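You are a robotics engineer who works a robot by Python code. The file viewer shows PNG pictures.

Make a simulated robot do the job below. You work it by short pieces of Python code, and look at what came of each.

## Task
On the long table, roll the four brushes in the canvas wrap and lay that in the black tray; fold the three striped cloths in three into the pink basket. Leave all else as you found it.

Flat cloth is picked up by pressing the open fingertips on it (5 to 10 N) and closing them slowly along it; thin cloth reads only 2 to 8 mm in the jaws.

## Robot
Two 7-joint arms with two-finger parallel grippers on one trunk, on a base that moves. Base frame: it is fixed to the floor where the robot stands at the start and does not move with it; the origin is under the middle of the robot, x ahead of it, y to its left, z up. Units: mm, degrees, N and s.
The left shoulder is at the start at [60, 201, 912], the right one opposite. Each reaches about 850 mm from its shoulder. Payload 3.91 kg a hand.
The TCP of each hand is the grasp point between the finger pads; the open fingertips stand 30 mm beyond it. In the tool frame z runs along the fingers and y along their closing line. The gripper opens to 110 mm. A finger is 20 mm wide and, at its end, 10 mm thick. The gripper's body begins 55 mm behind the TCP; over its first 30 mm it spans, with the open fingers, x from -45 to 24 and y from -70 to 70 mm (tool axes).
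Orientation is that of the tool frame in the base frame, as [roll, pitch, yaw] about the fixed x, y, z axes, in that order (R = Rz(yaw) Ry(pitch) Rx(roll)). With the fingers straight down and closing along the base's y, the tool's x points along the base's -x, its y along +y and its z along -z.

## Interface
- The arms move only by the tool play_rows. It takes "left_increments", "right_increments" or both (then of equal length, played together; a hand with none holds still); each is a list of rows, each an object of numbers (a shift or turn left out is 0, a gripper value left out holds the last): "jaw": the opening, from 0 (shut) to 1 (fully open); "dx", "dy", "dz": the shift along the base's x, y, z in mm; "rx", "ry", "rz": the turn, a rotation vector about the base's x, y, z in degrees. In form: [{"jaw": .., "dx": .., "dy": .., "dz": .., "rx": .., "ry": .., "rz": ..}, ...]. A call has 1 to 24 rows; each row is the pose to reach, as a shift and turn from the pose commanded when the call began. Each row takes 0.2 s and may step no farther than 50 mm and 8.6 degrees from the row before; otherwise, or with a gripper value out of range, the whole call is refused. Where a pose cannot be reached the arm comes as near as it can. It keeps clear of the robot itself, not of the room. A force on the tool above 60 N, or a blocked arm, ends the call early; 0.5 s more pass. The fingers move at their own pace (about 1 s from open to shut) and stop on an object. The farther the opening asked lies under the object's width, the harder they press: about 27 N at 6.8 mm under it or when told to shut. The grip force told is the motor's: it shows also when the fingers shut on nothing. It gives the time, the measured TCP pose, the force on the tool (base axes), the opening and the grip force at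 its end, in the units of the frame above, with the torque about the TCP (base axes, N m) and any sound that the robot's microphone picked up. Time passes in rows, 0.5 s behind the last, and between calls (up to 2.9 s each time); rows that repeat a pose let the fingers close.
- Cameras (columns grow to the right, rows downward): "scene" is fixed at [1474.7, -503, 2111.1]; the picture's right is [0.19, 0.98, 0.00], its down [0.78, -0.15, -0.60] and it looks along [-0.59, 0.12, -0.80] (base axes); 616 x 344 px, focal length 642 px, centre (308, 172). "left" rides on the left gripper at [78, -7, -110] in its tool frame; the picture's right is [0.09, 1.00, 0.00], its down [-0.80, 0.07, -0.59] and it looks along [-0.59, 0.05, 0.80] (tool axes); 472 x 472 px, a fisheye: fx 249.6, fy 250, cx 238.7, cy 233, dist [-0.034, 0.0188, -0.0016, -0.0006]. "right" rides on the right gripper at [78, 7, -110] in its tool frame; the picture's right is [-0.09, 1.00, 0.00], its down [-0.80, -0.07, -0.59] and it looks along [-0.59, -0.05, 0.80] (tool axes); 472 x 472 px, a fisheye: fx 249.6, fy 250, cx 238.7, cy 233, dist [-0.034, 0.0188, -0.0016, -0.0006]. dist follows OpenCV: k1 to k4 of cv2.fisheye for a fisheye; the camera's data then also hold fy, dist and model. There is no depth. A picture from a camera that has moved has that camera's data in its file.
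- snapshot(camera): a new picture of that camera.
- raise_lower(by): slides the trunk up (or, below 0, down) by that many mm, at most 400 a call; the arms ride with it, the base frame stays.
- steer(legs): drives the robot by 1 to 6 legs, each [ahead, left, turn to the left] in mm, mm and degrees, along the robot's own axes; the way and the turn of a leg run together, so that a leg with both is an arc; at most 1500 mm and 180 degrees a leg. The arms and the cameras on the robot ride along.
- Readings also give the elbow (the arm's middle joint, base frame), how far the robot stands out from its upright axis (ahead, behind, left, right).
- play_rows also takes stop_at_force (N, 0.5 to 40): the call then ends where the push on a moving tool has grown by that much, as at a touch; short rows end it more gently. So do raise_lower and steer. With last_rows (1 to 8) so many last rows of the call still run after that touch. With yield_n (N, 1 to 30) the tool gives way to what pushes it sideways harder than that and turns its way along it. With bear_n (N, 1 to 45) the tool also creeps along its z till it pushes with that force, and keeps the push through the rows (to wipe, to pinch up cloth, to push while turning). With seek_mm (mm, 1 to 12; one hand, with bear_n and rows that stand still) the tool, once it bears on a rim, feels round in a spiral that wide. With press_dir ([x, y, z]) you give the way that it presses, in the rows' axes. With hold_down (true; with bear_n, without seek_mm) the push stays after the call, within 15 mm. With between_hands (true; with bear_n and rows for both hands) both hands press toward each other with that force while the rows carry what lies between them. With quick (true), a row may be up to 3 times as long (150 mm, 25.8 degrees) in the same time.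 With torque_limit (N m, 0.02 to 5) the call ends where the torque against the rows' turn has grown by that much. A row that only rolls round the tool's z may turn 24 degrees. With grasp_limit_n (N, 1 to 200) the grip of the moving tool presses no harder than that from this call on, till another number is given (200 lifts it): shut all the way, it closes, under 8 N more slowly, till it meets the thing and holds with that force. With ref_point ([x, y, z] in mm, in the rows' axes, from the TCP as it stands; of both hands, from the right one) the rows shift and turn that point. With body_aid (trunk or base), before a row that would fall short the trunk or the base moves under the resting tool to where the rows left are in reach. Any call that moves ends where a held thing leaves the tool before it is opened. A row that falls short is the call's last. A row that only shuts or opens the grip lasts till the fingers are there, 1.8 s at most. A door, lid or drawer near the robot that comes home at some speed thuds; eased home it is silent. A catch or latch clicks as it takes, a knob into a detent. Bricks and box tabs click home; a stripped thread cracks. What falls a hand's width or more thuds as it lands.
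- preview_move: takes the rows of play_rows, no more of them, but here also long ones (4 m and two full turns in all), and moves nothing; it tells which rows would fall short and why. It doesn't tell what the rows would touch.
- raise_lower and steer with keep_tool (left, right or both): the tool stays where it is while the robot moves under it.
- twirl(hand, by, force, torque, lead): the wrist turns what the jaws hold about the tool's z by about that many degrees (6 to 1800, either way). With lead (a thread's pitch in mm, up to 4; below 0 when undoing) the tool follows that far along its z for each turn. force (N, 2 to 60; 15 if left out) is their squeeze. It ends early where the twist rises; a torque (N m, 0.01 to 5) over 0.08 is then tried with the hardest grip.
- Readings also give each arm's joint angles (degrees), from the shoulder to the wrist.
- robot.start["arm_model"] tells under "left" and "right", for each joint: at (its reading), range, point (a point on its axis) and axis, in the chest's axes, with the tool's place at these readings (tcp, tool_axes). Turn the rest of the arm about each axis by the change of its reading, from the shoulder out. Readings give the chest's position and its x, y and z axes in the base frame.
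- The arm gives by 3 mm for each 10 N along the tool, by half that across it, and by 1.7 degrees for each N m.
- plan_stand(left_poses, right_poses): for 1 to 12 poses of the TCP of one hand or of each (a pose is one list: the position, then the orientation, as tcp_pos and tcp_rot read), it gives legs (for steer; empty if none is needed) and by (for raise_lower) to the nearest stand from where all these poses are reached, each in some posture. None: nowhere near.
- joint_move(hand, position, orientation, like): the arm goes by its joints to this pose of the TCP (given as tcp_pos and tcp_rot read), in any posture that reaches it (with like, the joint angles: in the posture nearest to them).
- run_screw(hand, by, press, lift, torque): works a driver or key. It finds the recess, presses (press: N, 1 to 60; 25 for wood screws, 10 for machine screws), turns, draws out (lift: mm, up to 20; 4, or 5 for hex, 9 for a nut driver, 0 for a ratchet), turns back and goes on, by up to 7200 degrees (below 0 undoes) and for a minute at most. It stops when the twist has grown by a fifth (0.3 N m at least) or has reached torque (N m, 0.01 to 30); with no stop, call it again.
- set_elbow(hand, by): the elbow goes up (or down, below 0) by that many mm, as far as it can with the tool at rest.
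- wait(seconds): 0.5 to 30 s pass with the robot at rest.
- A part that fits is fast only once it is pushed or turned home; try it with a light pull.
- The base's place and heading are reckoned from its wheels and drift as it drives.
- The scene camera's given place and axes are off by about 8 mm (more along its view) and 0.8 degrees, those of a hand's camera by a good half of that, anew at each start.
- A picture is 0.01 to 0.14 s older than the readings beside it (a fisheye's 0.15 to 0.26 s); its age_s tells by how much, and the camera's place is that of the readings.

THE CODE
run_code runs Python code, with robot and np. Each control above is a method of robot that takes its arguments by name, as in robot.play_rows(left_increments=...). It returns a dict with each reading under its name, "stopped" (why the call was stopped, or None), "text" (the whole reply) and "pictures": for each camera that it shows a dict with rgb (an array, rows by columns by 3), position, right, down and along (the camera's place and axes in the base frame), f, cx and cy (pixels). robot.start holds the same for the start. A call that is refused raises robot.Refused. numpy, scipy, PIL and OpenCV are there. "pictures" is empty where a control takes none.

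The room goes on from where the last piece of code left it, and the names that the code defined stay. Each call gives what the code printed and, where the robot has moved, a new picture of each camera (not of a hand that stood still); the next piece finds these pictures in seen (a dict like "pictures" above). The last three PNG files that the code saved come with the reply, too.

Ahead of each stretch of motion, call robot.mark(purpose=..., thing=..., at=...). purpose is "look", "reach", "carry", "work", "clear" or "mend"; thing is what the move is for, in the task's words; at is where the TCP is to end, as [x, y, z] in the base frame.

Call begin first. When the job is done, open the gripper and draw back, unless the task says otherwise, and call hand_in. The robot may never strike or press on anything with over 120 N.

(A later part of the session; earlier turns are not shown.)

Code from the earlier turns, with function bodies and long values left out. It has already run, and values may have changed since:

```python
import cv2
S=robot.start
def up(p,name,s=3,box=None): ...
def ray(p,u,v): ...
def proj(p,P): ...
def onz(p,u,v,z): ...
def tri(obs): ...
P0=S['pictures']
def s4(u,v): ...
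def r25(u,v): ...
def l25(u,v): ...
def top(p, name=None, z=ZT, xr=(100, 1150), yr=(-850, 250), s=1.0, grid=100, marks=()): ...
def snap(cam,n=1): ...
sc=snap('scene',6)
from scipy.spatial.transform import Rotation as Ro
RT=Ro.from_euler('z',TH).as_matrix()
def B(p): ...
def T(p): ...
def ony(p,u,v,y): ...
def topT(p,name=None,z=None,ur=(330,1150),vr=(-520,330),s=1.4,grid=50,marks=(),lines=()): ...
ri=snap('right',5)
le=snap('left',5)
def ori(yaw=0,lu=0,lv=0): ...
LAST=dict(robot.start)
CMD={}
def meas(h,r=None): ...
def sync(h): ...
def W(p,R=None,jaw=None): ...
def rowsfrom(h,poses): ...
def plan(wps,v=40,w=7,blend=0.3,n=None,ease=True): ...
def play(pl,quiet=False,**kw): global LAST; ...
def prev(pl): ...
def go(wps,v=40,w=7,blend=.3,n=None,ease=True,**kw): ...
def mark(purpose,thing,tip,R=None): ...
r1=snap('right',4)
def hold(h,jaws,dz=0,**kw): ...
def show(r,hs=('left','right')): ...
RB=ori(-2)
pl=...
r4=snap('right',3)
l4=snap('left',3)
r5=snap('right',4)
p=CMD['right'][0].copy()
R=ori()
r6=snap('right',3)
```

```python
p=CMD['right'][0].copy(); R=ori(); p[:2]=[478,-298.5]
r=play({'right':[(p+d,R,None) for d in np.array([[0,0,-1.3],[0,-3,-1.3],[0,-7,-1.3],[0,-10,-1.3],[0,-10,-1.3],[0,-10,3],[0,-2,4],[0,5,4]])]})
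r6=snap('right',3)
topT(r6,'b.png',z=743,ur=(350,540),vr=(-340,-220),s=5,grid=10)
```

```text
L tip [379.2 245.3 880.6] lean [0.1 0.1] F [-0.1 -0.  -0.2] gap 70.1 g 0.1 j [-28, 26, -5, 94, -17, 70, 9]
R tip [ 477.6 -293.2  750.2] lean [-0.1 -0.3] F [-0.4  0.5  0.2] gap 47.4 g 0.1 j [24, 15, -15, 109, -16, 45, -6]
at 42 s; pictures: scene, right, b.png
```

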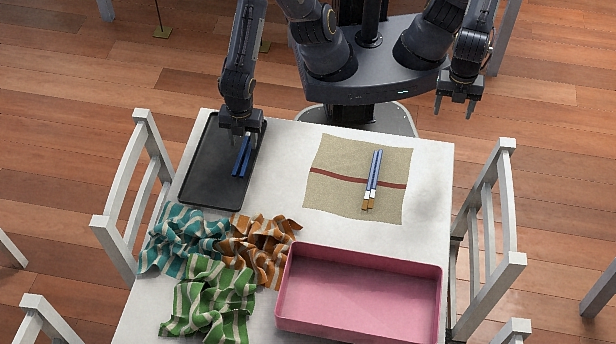

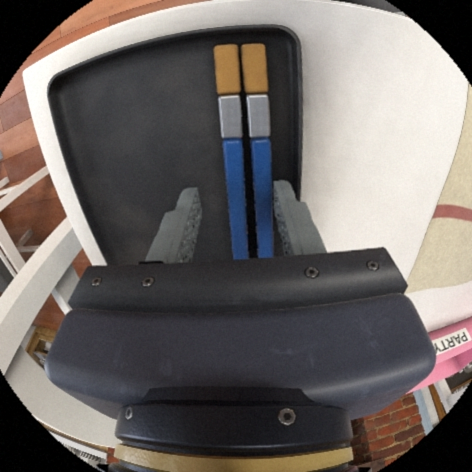

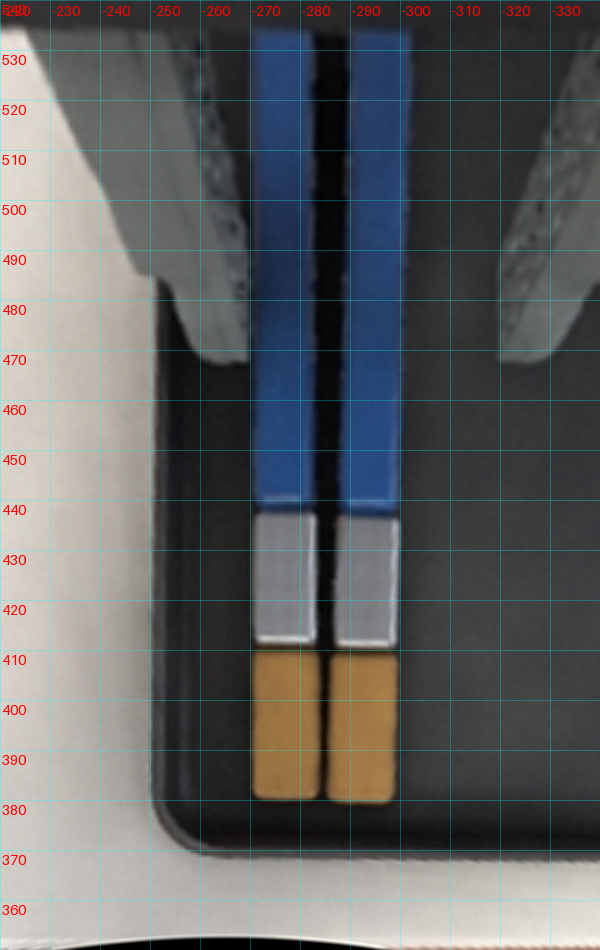

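```python
p=CMD['right'][0].copy(); R=ori()
r=play({'right':[(np.array([478,-291.5,z]),R,None) for z in (750,746,741,737,735.3)]},stop_at_force=4)
if CMD['right'][0][2]<739:
    p=CMD['right'][0].copy()
    r=play({'right':[(p+[0,2,0.3],R,30),(p+[0,3,0.3],R,12),(p+[0,3,0.3],R,12)]},grasp_limit_n=14)
r7=snap('right',2); up(r7,'a.png',1.5)
```

```text
L tip [379.1 245.4 880.6] lean [0.1 0.1] F [ 0.   0.  -0.2] gap 70.1 g 0.0 j [-28, 26, -5, 94, -17, 70, 9]
R tip [ 477.4 -290.8  735.3] lean [-0.1 -0.3] F [ 0.1  0.4 -0.1] gap 47.4 g 0.0 j [24, 17, -15, 110, -16, 42, -6]
L tip [379.1 245.3 880.6] lean [0.1 0.1] F [ 0.  -0.1 -0.1] gap 70.1 g 0.0 j [-28, 26, -5, 94, -17, 70, 9]
R tip [ 477.8 -288.2  735.7] lean [ 0.2 -0.4] F [0.2 0.2 0.3] gap 24.6 g 12.5 j [24, 17, -15, 110, -16, 43, -5]
at 50 s; pictures: scene, right, a.png
```

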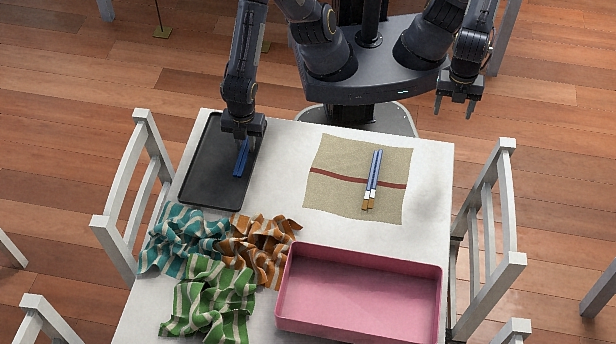

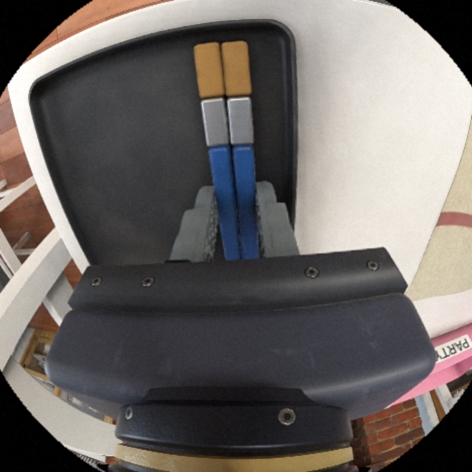

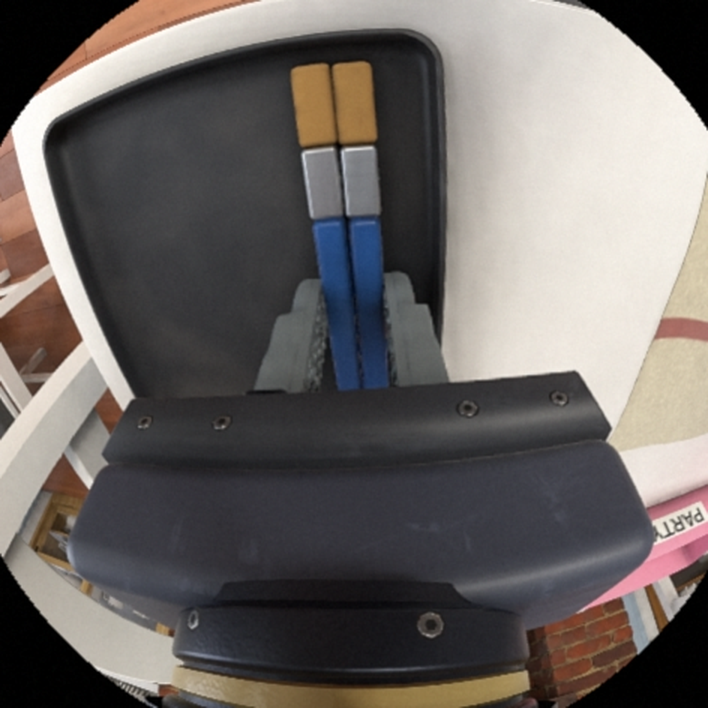

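```python
mark('carry','brushes',[515,70,745])
r=go({'right':[W([478,-287,790]),W([500,-110,805]),W([515,70,795],RB),W([515,70,757],RB)]},v=38)
r8=snap('right',3); l8=snap('left',3)
up(r8,'a.png',2,(100,0,380,280)); up(l8,'b.png',5,(20,130,200,280))
```

```text
L tip [378.8 245.9 880.6] lean [0.1 0.1] F [-0.1 -0.1  0. ] gap 70.1 g 0.0 j [-28, 25, -5, 94, -17, 70, 9]
R tip [514.9  71.5 756.3] lean [ 0.2 -0. ] F [-0.1  0.3 -0.3] gap 24.6 g 12.3 j [-16, 41, -3, 90, -21, 55, 50]
at 56 s; pictures: scene, right, a.png, b.png
```

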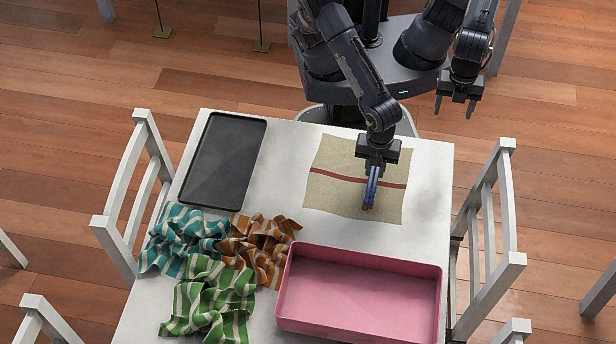

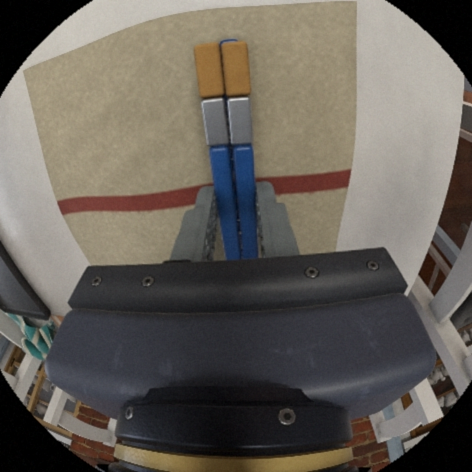

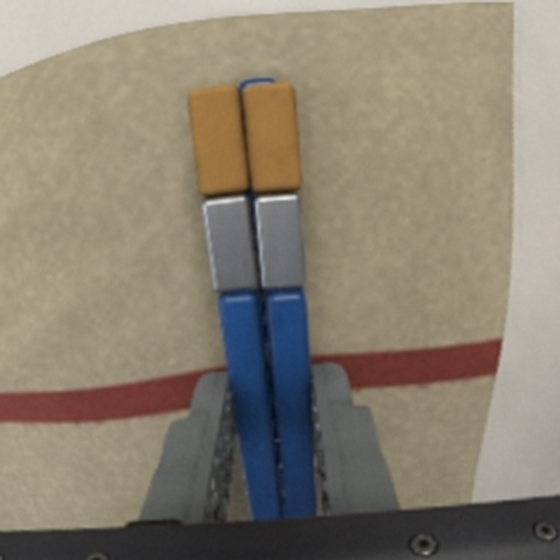

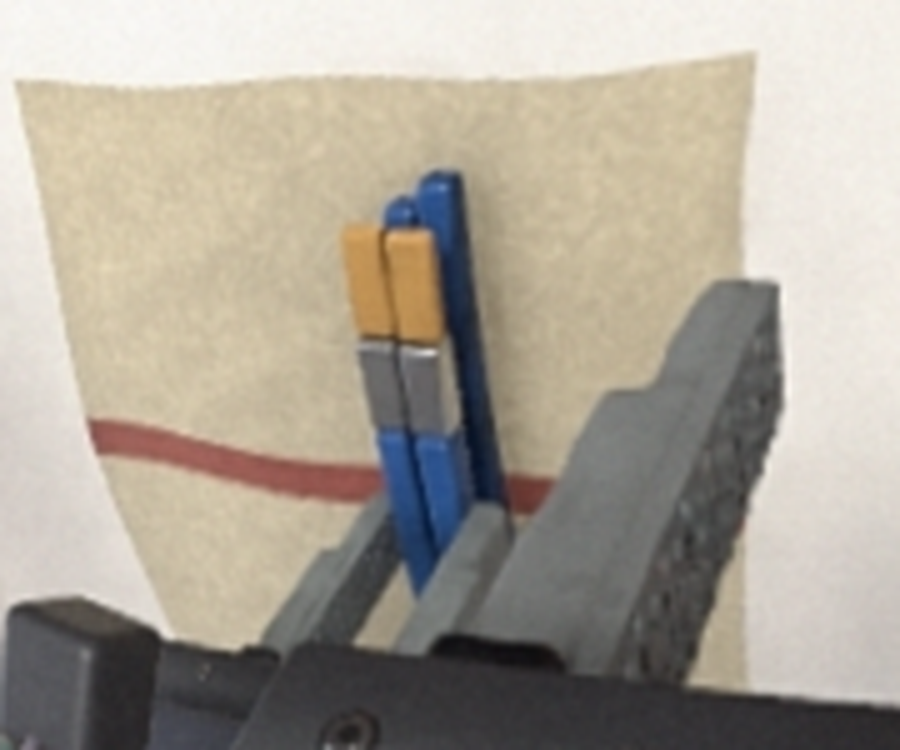

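```python
sync('right')
r=play({'right':[(np.array([515,69.8,z]),RB,None) for z in (752,748,746,744,742,740)]},stop_at_force=2.5)
p=CMD['right'][0].copy()
mark('clear','brushes',[540,90,790])
play({'right':[(p+[0,0,0.3],RB,36)]},quiet=True)
r=go({'right':[W(p+[0,0,35],RB),W([560,110,790],RB,40)]},v=25)
r9=snap('right',3); l9=snap('left',3)
topT(r9,'a.png',z=731,ur=(400,680),vr=(-20,200),s=3,grid=20)
up(l9,'b.png',4,(20,130,200,280))
pl=plan({'right':[W([605,140,770],RB),W([605,140,731],RB)],'left':[W([430,150,790],RB),W([430,150,731],RB)]})
prev(pl)
```

```text
L tip [378.9 245.9 880.5] lean [0.1 0.1] F [ 0.1 -0.1 -0.1] gap 70.1 g 0.0 j [-28, 25, -5, 94, -17, 70, 9]
R tip [514.8  69.7 743.8] lean [-0.3 -0.1] F [-0.2  0.3 -0.3] gap 24.6 g 12.3 j [-15, 42, -4, 91, -22, 53, 50]
  | stopped in row 6 (right hand): the force on the tool changed by as much as was asked; the commanded pose now lies on the row's line, as far along as the tool got
L tip [378.9 246.  880.5] lean [0.1 0.1] F [ 0.   0.  -0.3] gap 70.1 g 0.2 j [-28, 25, -5, 94, -17, 70, 9]
R tip [559.7 110.1 790.1] lean [ 0.2 -0. ] F [0.  0.5 0.2] gap 39.4 g 0.2 j [-16, 47, -2, 73, -19, 66, 46]
preview 7 rows: every row is in reach
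at 63 s; pictures: scene, right, a.png, b.png
```

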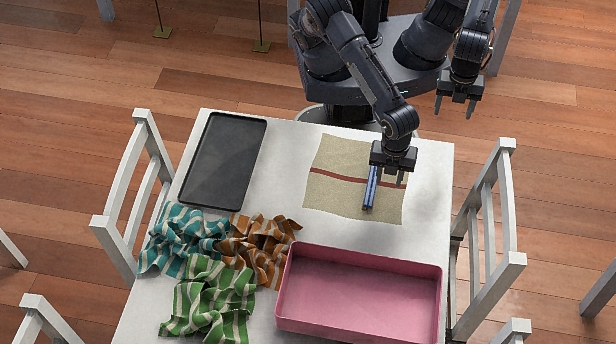

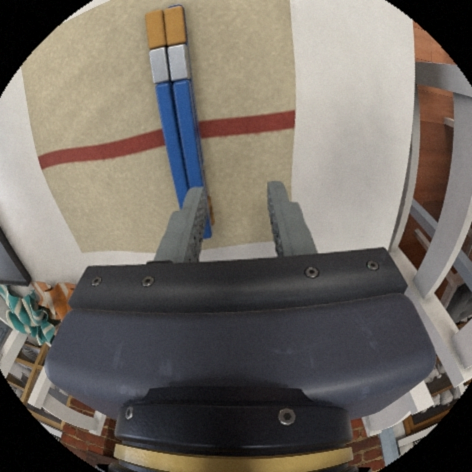

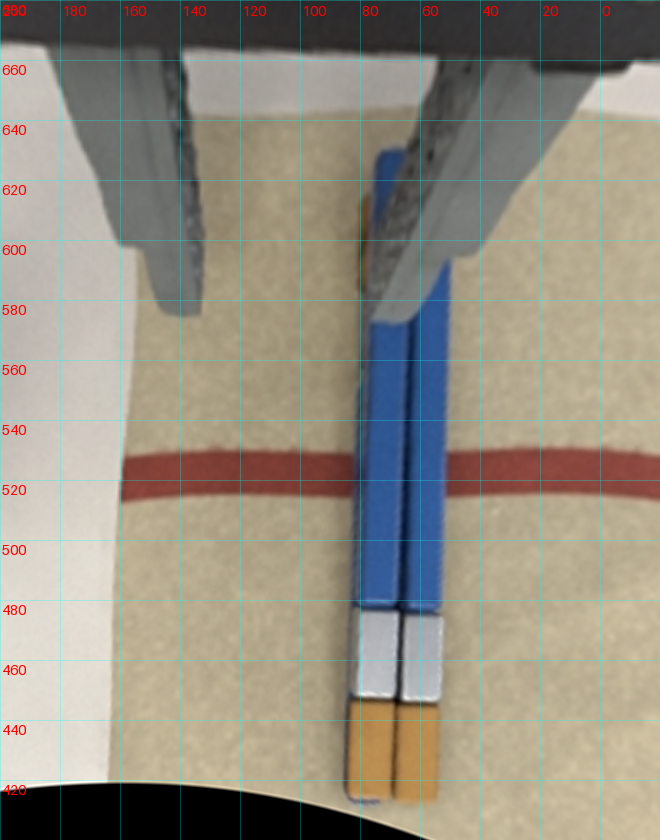

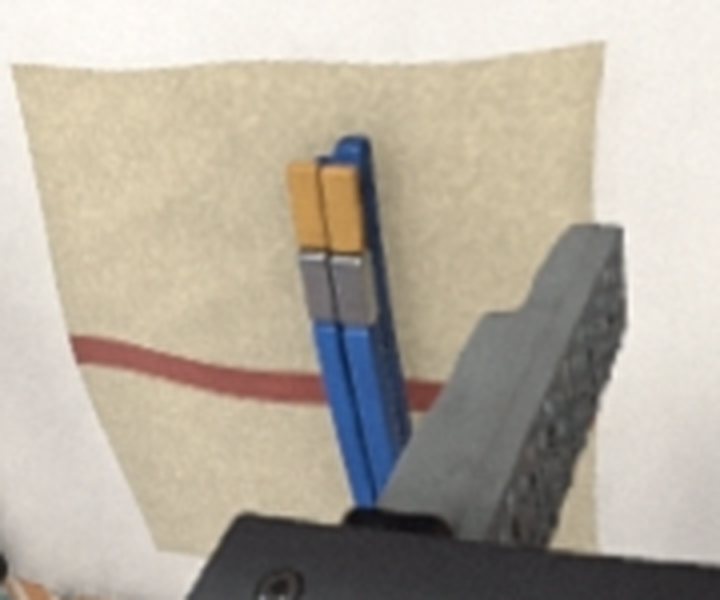

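```python
sync('left');sync('right')
mark('reach','canvas wrap',[605,132,731])
pl=plan({'right':[W([600,130,775],RB,34),W([605,132,755],RB),W([605,132,742],RB)],'left':[W([420,160,820],RB,34),W([430,142,770],RB),W([430,142,742],RB)]},v=30)
prev(pl); r=play(pl,grasp_limit_n=200)
rr=snap('right',3); ll=snap('left',3)
topT(rr,'a.png',z=731,ur=(480,680),vr=(40,200),s=3.5,grid=20)
topT(ll,'b.png',z=731,ur=(340,540),vr=(40,200),s=3.5,grid=20)
```

```text
preview 9 rows: every row is in reach
L tip [430.5 141.8 742.9] lean [-0.1 -0.1] F [-0.1 -0.1 -0.1] gap 34.6 g 0.0 j [-34, 48, -4, 91, -18, 52, 20]
R tip [605.4 131.6 741.6] lean [ 0.1 -0. ] F [-0.   0.6  0.2] gap 34.2 g 0.1 j [-14, 59, -3, 60, -19, 67, 43]
at 66 s; pictures: scene, right, left, a.png, b.png
```

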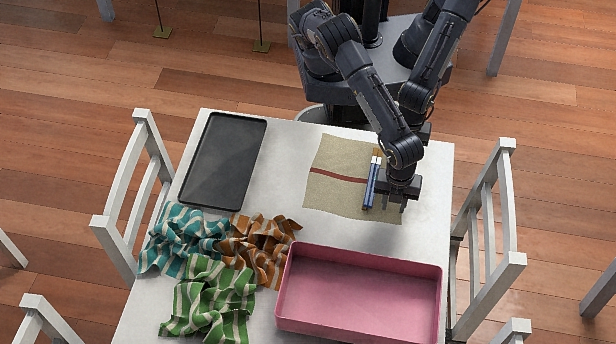

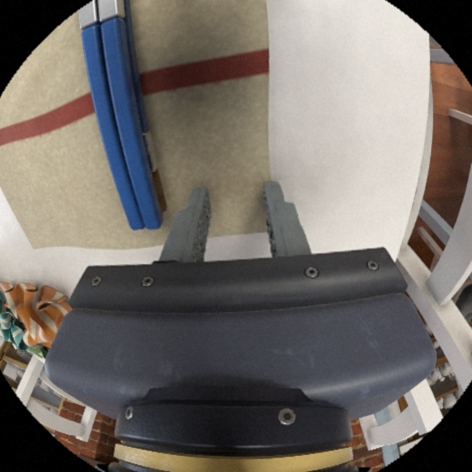

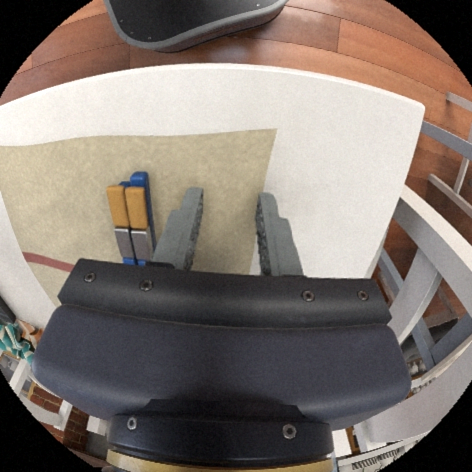

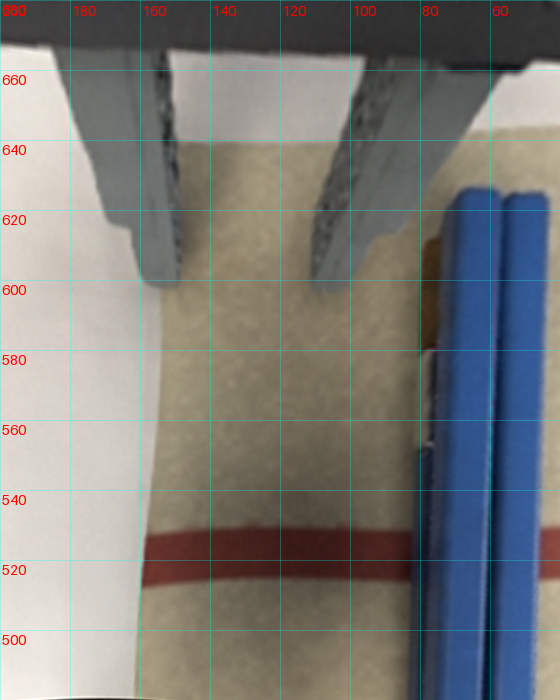

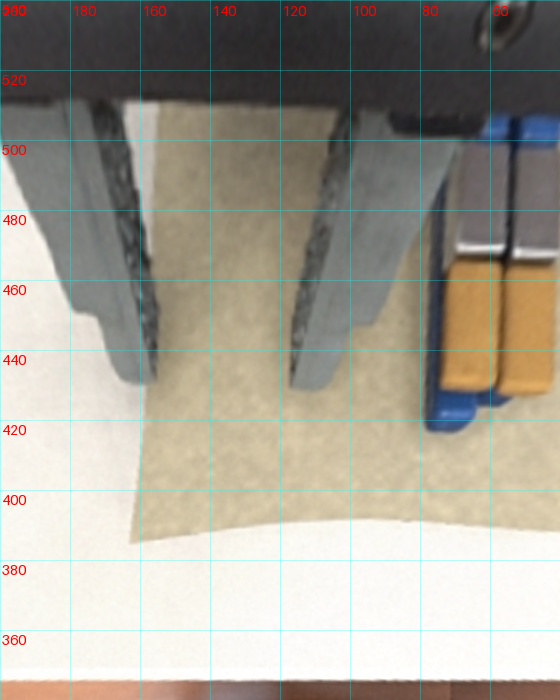

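```python
sync('left');sync('right')
PL=np.array([430,139.5,0.]);PR=np.array([605,132,0.])
r=play({'left':[(PL+[0,0,z],RB,None) for z in (737,733,730.5,729,728.6,728.6)],'right':[(PR+[0,0,z],RB,None) for z in (737,733,730.5,729,728.6,728.6)]})
```

```text
L tip [429.7 139.2 730.9] lean [-0.2 -0.1] F [-0.6  0.3  6.5] gap 34.6 g 0.1 j [-34, 50, -4, 92, -19, 50, 21]
R tip [604.8 132.1 731.1] lean [-0.4 -0.2] F [-0.6  0.1  6.1] gap 34.2 g 0.1 j [-14, 59, -3, 61, -19, 65, 44]
at 67 s; pictures: scene, right, left
```

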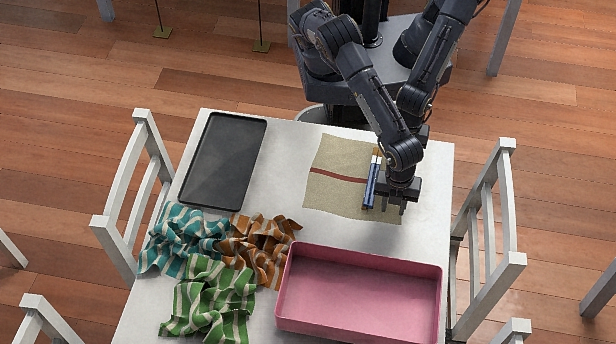

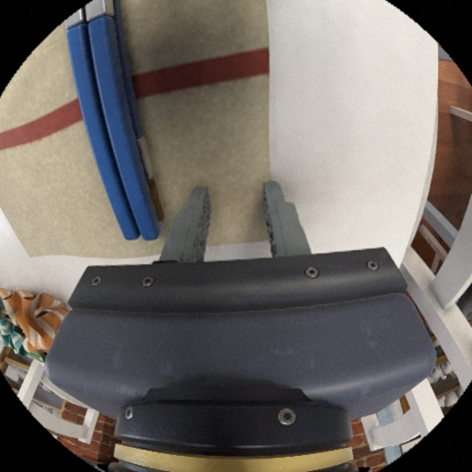

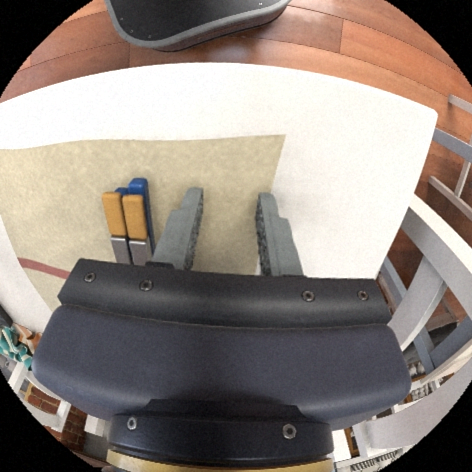

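```python
js=[30,26,22,18,14,0,0,0]; sh=[1,3,5,7,9,12,15,16]
t0=LAST['t']
r=play({'left':[(PL+[0,-s,728.6],RB,j) for j,s in zip(js,sh)],'right':[(PR+[0,-s,728.6],RB,j) for j,s in zip(js,sh)]})
print(r['t']-t0)
rr=snap('right',3); ll=snap('left',3)
up(rr,'a.png',3,(80,0,380,280)); up(ll,'b.png',3,(80,60,380,280))
```

```text
L tip [430.2 125.  730.9] lean [-0.2  0. ] F [0.5 1.8 6.7] gap 7.7 g 13.7 j [-35, 51, -4, 91, -18, 50, 22]
R tip [605.  116.9 731.1] lean [-0.1 -0.3] F [-0.6  1.6  6. ] gap 7.7 g 14.8 j [-12, 58, -3, 63, -19, 64, 43]
2.5
at 70 s; pictures: scene, right, left, a.png, b.png
```

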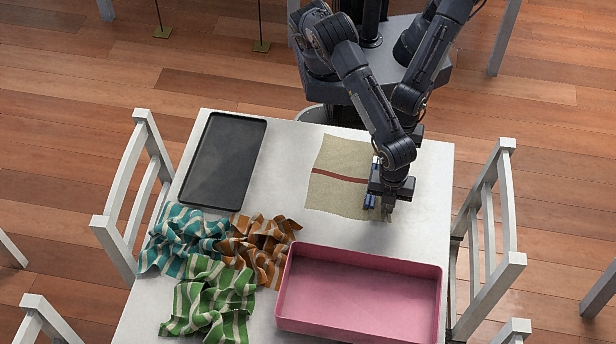

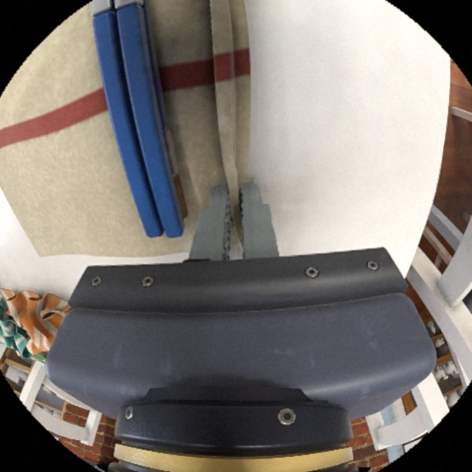

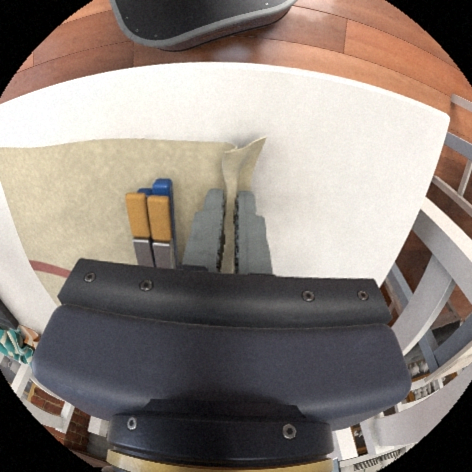

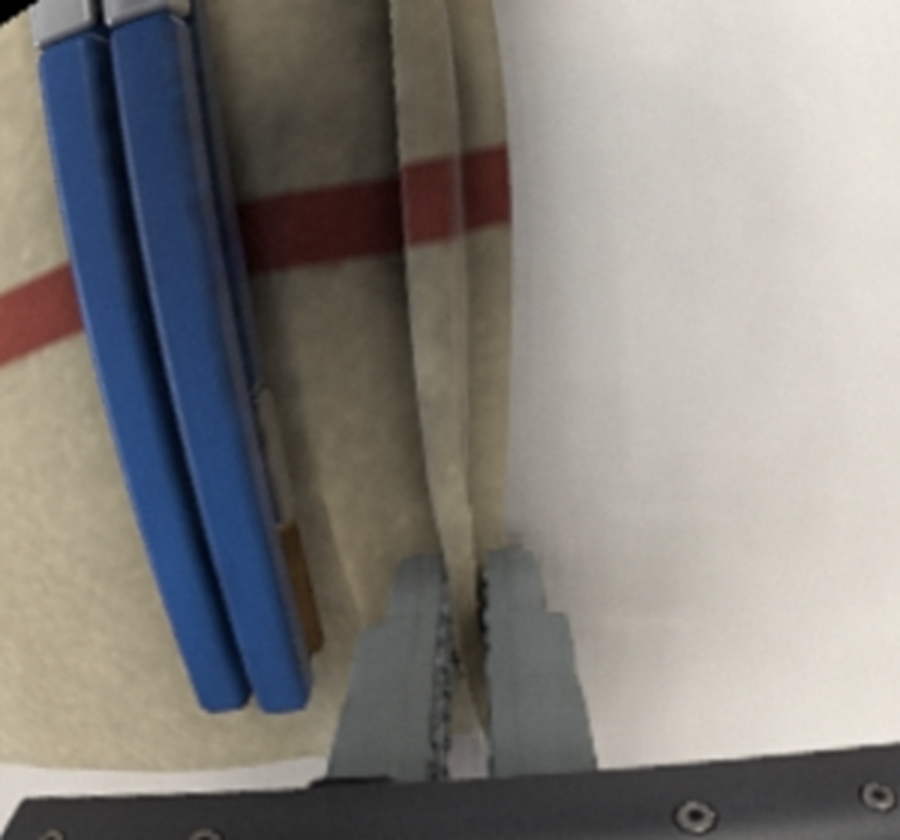

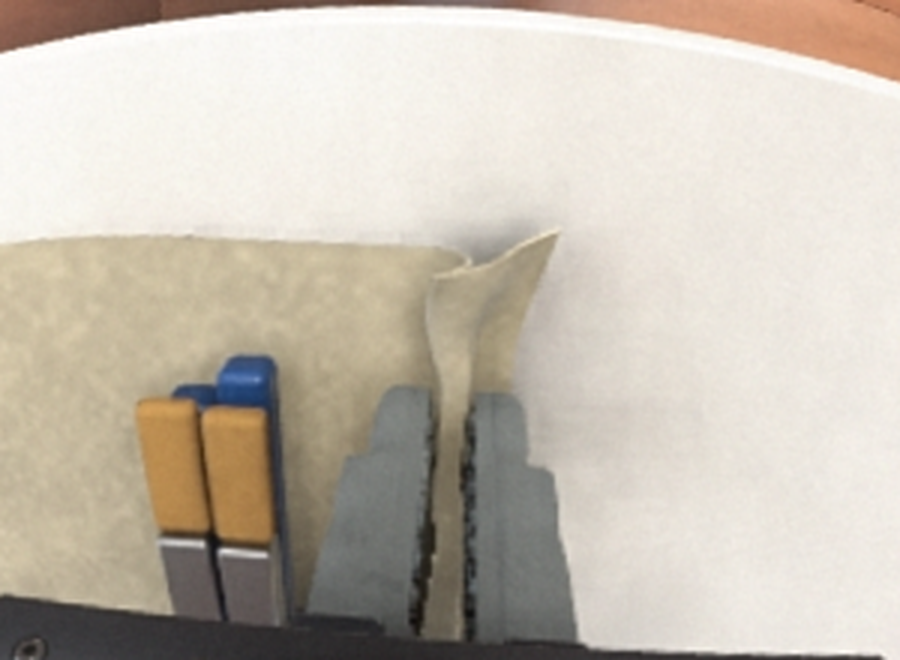

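```python
topT(rr,'a.png',z=754,ur=(480,680),vr=(20,180),s=3.5,grid=10)
topT(ll,'b.png',z=754,ur=(360,520),vr=(20,180),s=3.5,grid=10)
```

```text
at 70 s; pictures: a.png, b.png
```

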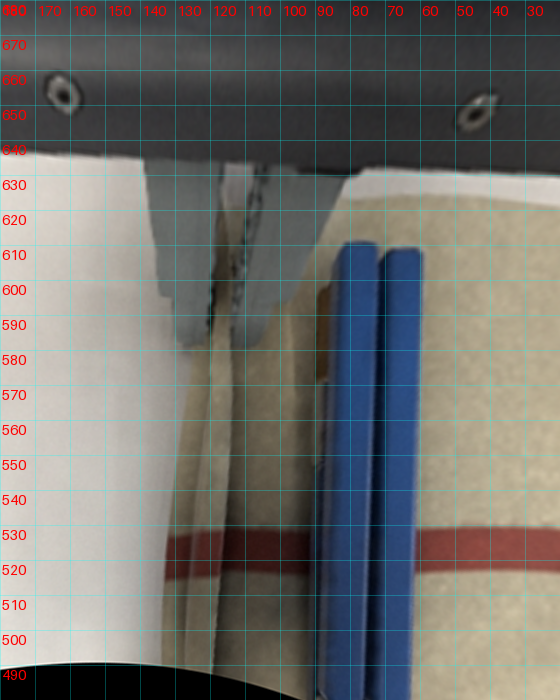

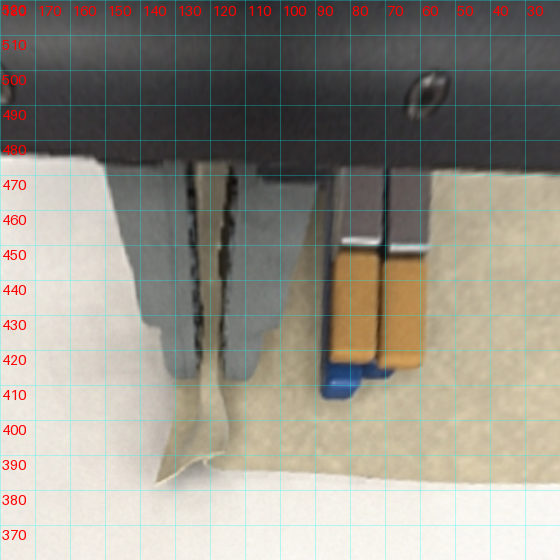

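```python
mark('work','canvas wrap',[605,88,763])
r=go({'right':[W([605,116,736]),W([605,110,749]),W([605,100,760]),W([605,87,763])],
      'left':[W([430,124,736]),W([430,117,750]),W([430,105,762]),W([430,90,765])]},v=10,blend=.2)
rr=snap('right',2); ll=snap('left',2)
up(rr,'a.png',2,(80,0,380,280)); up(ll,'b.png',2,(80,60,380,280))
```

```text
L tip [429.9  90.1 765.3] lean [-0.1  0.2] F [ 0.1  0.3 -0.4] gap 7.7 g 13.2 j [-39, 49, -2, 88, -17, 56, 25]
R tip [605.1  86.8 763.1] lean [-0. -0.] F [-0.   0.9  0.1] gap 7.7 g 14.1 j [-11, 52, -3, 66, -19, 66, 41]
at 72 s; pictures: scene, right, left, a.png, b.png
```

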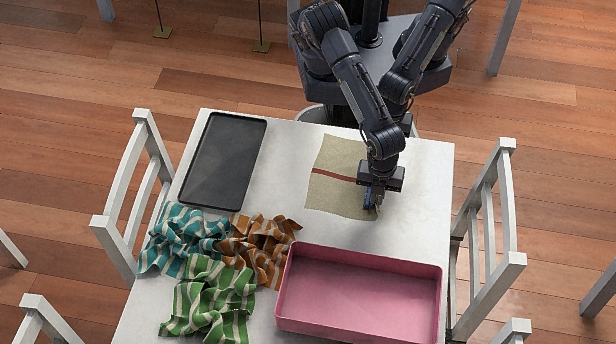

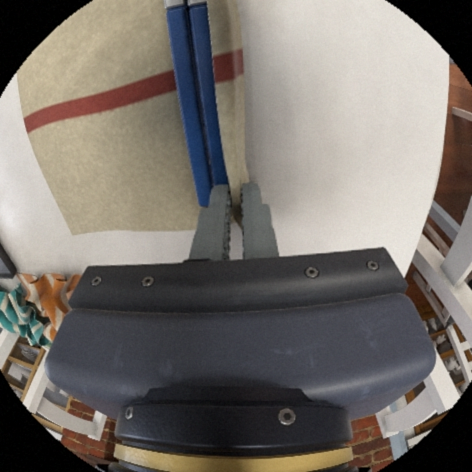

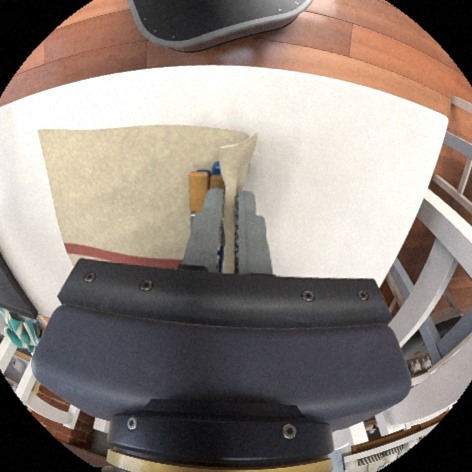

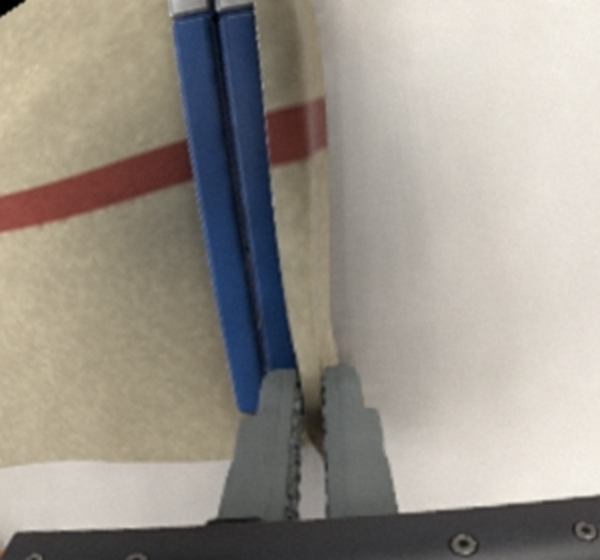

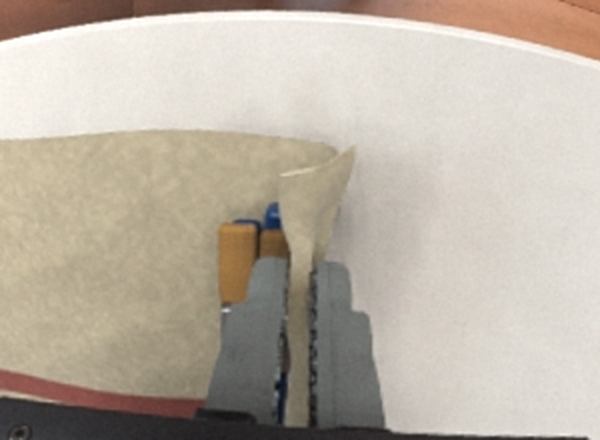

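```python
mark('work','canvas wrap',[600,92,790])
r=play({'right':[(np.array(p,float),RB,j) for p,j in [([605,86,763.5],30),([605,85,765],44),([604,86,772],44),([603,88,782],44),([602,90,789],44),([602,90,790],44)]]})
rr=snap('right',2); ll=snap('left',2)
up(rr,'a.png',3,(80,0,380,280)); up(snap('scene',3),'b.png',7,(330,130,440,240))
```

```text
L tip [429.9  90.1 765.1] lean [-0.1  0.2] F [-0.1  0.3 -0.3] gap 7.7 g 12.5 j [-39, 49, -2, 88, -17, 56, 25]
R tip [602.5  89.9 790.2] lean [-0.2 -0.1] F [-0.2  0.2 -0.5] gap 43.5 g 0.1 j [-13, 50, -3, 65, -18, 69, 41]
at 73 s; pictures: scene, right, a.png, b.png
```

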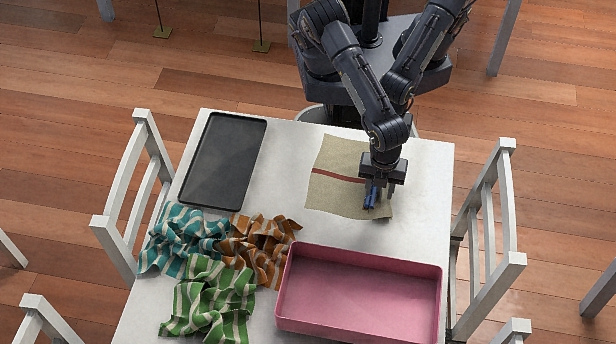

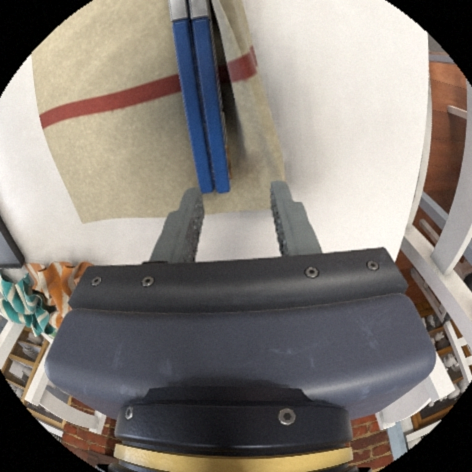

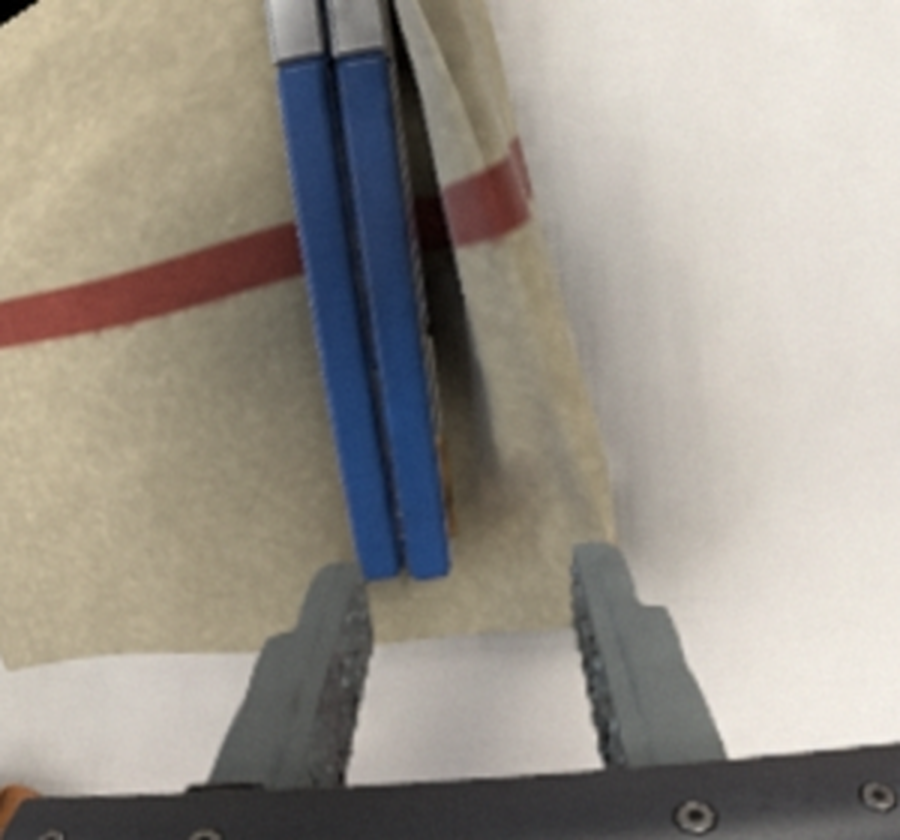

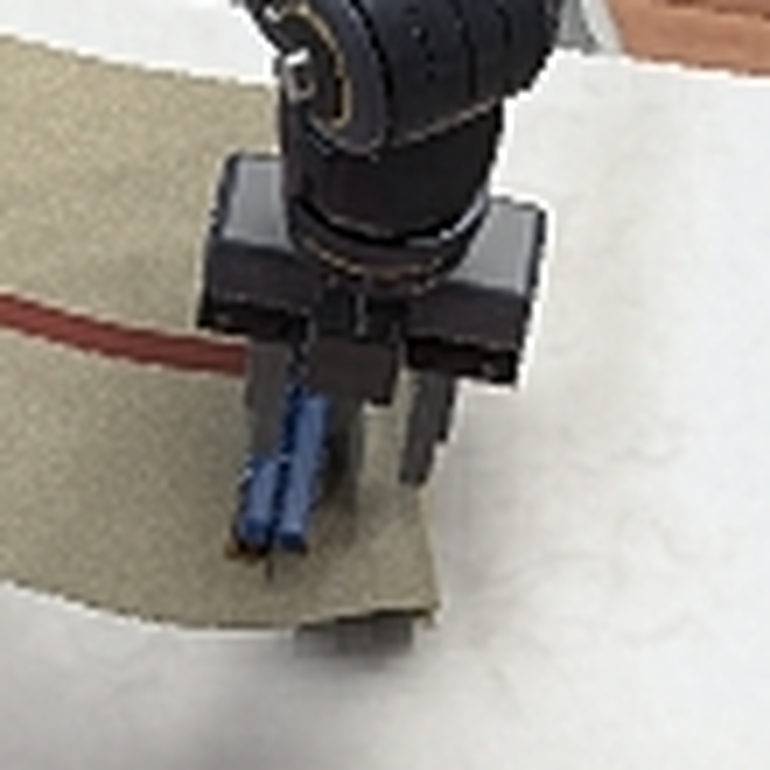

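```python
from scipy.optimize import least_squares
from scipy.ndimage import map_coordinates
NOM={'left':([78,-7,-110]),'right':([78,7,-110])}
def corr(p,x):
    q=dict(p); A=np.stack([p['right'],p['down'],p['along']],1).astype(float)
    q['position']=np.array(p['position'])+A@x[:3]
    A2=A@Ro.from_rotvec(x[3:],degrees=True).as_matrix()
    q['right'],q['down'],q['along']=A2.T; return q
def edgepts(p,a,b,inward,n=25,w=22):
    # bright table on the 'inward' side; returns pixels of the edge
    g=cv2.GaussianBlur(p['rgb'].astype(np.float32),(0,0),.6); out=[]
    for t in np.linspace(0,1,n):
        c=np.array(a)*(1-t)+np.array(b)*t; ss=np.linspace(-w,w,4*w+1)
        P=np.c_[c[None]+ss[:,None]*np.array(inward)[None],np.full(len(ss),730.)]@RT.T
        uv=proj(p,P)
        if uv.min()<3 or uv[:,0].max()>g.shape[1]-4 or uv[:,1].max()>g.shape[0]-4: continue
        if p.get('model') and np.hypot(*(uv-[238,233]).T).max()>255: continue
        col=np.stack([map_coordinates(g[...,k],[uv[:,1],uv[:,0]],order=1) for k in range(3)],1)
        bl=col[:,2]; hi=np.median(bl[-24:]); 
        if hi<150 or bl[:20].mean()>hi-55: continue
        lo=np.median(bl[:30]); th=(hi+lo)/2
        k=np.where(bl<th)[0].max()
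        if k>len(ss)-12 or k<12: continue
        f=(th-bl[k])/(bl[k+1]-bl[k]); out.append(uv[k]*(1-f)+uv[k+1]*f)
    return out
views=[('right',ri),('right',r1),('right',r5),('right',r7),('right',r9),('left',le),('left',l4),('left',ll),('scene',sc)]
E=[]
for i,(c,p) in enumerate(views):
    for nm,a,b,inw in [('near',(348,270),(348,-240),(1,0)),('near',(348,-430),(348,-445),(1,0)),('left',(355,275),(470,275),(0,-1)),('right',(355,-455),(480,-455),(0,1))]+([('right',(930,-462),(1060,-462),(0,1)),('left',(470,270),(640,270),(0,-1))] if c=='scene' else []):
        for uv in edgepts(p,a,b,inw,n=20 if abs(a[0]-b[0])+abs(a[1]-b[1])>200 else 8): E.append((i,nm,uv))
print([(i,[sum(1 for e in E if e[0]==i and e[1]==n) for n in ('near','left','right')]) for i in range(len(views))])
Wp=[(8,0,s4(891,212)[1:]),(0,0,r25(909,269)[1:]),(5,0,l25(211,68)[1:]),
(8,1,s4(1256,273)[1:]),(0,1,r25(1148,437)[1:]),(5,1,l25(704,258)[1:]),
(8,2,s4(810,507)[1:]),(0,2,r25(726,623)[1:]),(5,2,l25(121,493)[1:]),
(8,3,s4(1206,579)[1:]),(5,3,l25(472,649)[1:]),(1,2,r25(1069,645)[1:]),(2,0,r25(1129,178)[1:]),
(6,0,(20+(16+.5)/5-.5,130+(80+.5)/5-.5)),(6,1,(20+(756+.5)/5-.5,130+(52+.5)/5-.5))]
# fingertip inner near corners: (camera, pixel, sign, gap)
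TIP=[('right',r25(383,482)[1:],-1,110.1),('right',r25(803,448)[1:],1,110.1),('right',r25(436,476)[1:],-1,79),('right',r25(744,450)[1:],1,79),('right',r25(493,468)[1:],-1,47.4),('right',r25(684,453)[1:],1,47.4),
('left',l25(366,462)[1:],-1,110.1),('left',l25(788,497)[1:],1,110.1),('left',(20+780/5-.5,130+283/5-.5),-1,70.1)]
def toolcam(h):
    p=P0[h]; Rt=Ro.from_euler('xyz',S[h+'_tcp_rot'],degrees=True).as_matrix(); q=dict(p)
    q['position']=Rt.T@(p['position']-np.array(S[h+'_tcp_pos']))
    for k in ('right','down','along'): q[k]=Rt.T@p[k]
    return q
TC={h:toolcam(h) for h in ('left','right')}
ci={'right':0,'left':6,'scene':12}
def res(x):
    vs=[corr(p,x[ci[c]:ci[c]+6]) for c,p in views]; o=[]
    a,un,vl,vr=x[18:22]; Rr=Ro.from_euler('z',a,degrees=True).as_matrix()
    for i,nm,uv in E:
        P=Rr.T@T(onz(vs[i],*uv,730)); d={'near':P[0]-un,'left':P[1]-vl,'right':P[1]-vr}[nm]
        o.append(d/np.linalg.norm(B(P)-vs[i]['position'])*vs[i]['f']*.6)
    for i,k,uv in Wp: o+=list(proj(vs[i],B([x[22+2*k],x[23+2*k],730.5]))-uv)
    for h,uv,sg,g in TIP: o+=list(proj(corr(TC[h],x[ci[h]:ci[h]+6]),[x[30],sg*g/2,30])-uv)
    o+=list(x[:18]/np.array([4,4,4,.5,.5,.5]*2+[8,8,14,.8,.8,.8]))+[(x[30]-7)/3]
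    return np.array(o)
x0=np.r_[np.zeros(18),0,348,278,-452,380,-96,386,164,641,-104,650,153,7]
sol=least_squares(res,x0,loss='soft_l1',f_scale=.7); x=sol.x
print(x.round(2)); rs=res(x); print('edge rms',np.median(abs(rs[:len(E)])),'pts',rs[len(E):len(E)+2*len(Wp)].round(1),'tips',rs[len(E)+2*len(Wp):-19].round(1))
CAL={c:x[i:i+6].copy() for c,i in ci.items()}
```

```text
[(0, [18, 1, 8]), (1, [0, 0, 8]), (2, [0, 0, 6]), (3, [0, 0, 5]), (4, [0, 1, 0]), (5, [10, 7, 0]), (6, [15, 7, 0]), (7, [13, 8, 0]), (8, [21, 15, 9])]
[ 9.3000e-01  6.1800e+00 -1.2600e+00  3.8000e-01  1.3000e-01  9.0000e-02
  5.4700e+00 -1.5000e-01 -3.2100e+00 -1.5000e-01  4.9000e-01 -3.0000e-01
  4.2300e+00  4.5000e+00 -2.3500e+00  2.9000e-01  3.9000e-01 -8.1000e-01
  5.1000e-01  3.4408e+02  2.7764e+02 -4.5914e+02  3.7795e+02 -8.9890e+01
  3.8334e+02  1.6995e+02  6.3849e+02 -9.8120e+01  6.4584e+02  1.6118e+02
  7.3300e+00]
edge rms 0.15717379783662186 pts [-0.3  0.  -0.3 -0.  -0.1 -0.1 -0.1 -0.1  0.2  0.8 -0.1  0.  -0.1  0.5
  0.5  0.6 -0.1 -0.3  0.3  1.  -0.1 -0.6 -0.4 -0.4  0.7  0.3 -0.4 -0.7
 -0.  -0.3] tips [ 0.6 -0.2 -1.9 -0.   1.  -0.5 -1.2  0.1  1.4  0.1 -1.4  0.1  1.   0.1
 -3.2 -0.4  0.4 -0.1]
at 73 s; pictures: none, as the robot has not moved
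```

```python
ZT=730.
def snap(cam,n=2):
    ps=[robot.snapshot(camera=cam)['pictures'][cam] for _ in range(n)]
    p=dict(ps[0]); p['rgb']=np.mean([q['rgb'].astype(float) for q in ps],0).round().astype(np.uint8); return corr(p,CAL[cam])
def px(box,s,a,b): return (box[0]+(a+.5)/s-.5, box[1]+(b+.5)/s-.5)
def triT(obs):
    X,e=tri([(p,*uv) for p,uv in obs]); return T(X).round(1),e
def alongz(p,uv,zs=(730,745,760,775)): return [T(onz(p,*uv,z)).round().tolist() for z in zs]
s1=snap('scene',8); rr=snap('right',5); ll=snap('left',4)
print('far corner',alongz(s1,px((330,130),7,437,612)))
print('stripe crease',alongz(rr,px((80,0),3,528,200)))
print('edge near finger',alongz(rr,px((80,0),3,612,520)))
up(s1,'a.png',14,(350,180,410,235)); up(rr,'b.png',5,(190,0,310,220)); up(ll,'c.png',5,(170,110,300,280))
```

```text
far corner [[625.0, 135.0, 730.0], [635.0, 134.0, 745.0], [645.0, 134.0, 760.0], [655.0, 133.0, 775.0]]
stripe crease [[522.0, 115.0, 730.0], [522.0, 114.0, 745.0], [523.0, 113.0, 760.0], [523.0, 112.0, 775.0]]
edge near finger [[617.0, 130.0, 730.0], [611.0, 128.0, 745.0], [604.0, 126.0, 760.0], [598.0, 124.0, 775.0]]
at 73 s; pictures: a.png, b.png, c.png
```

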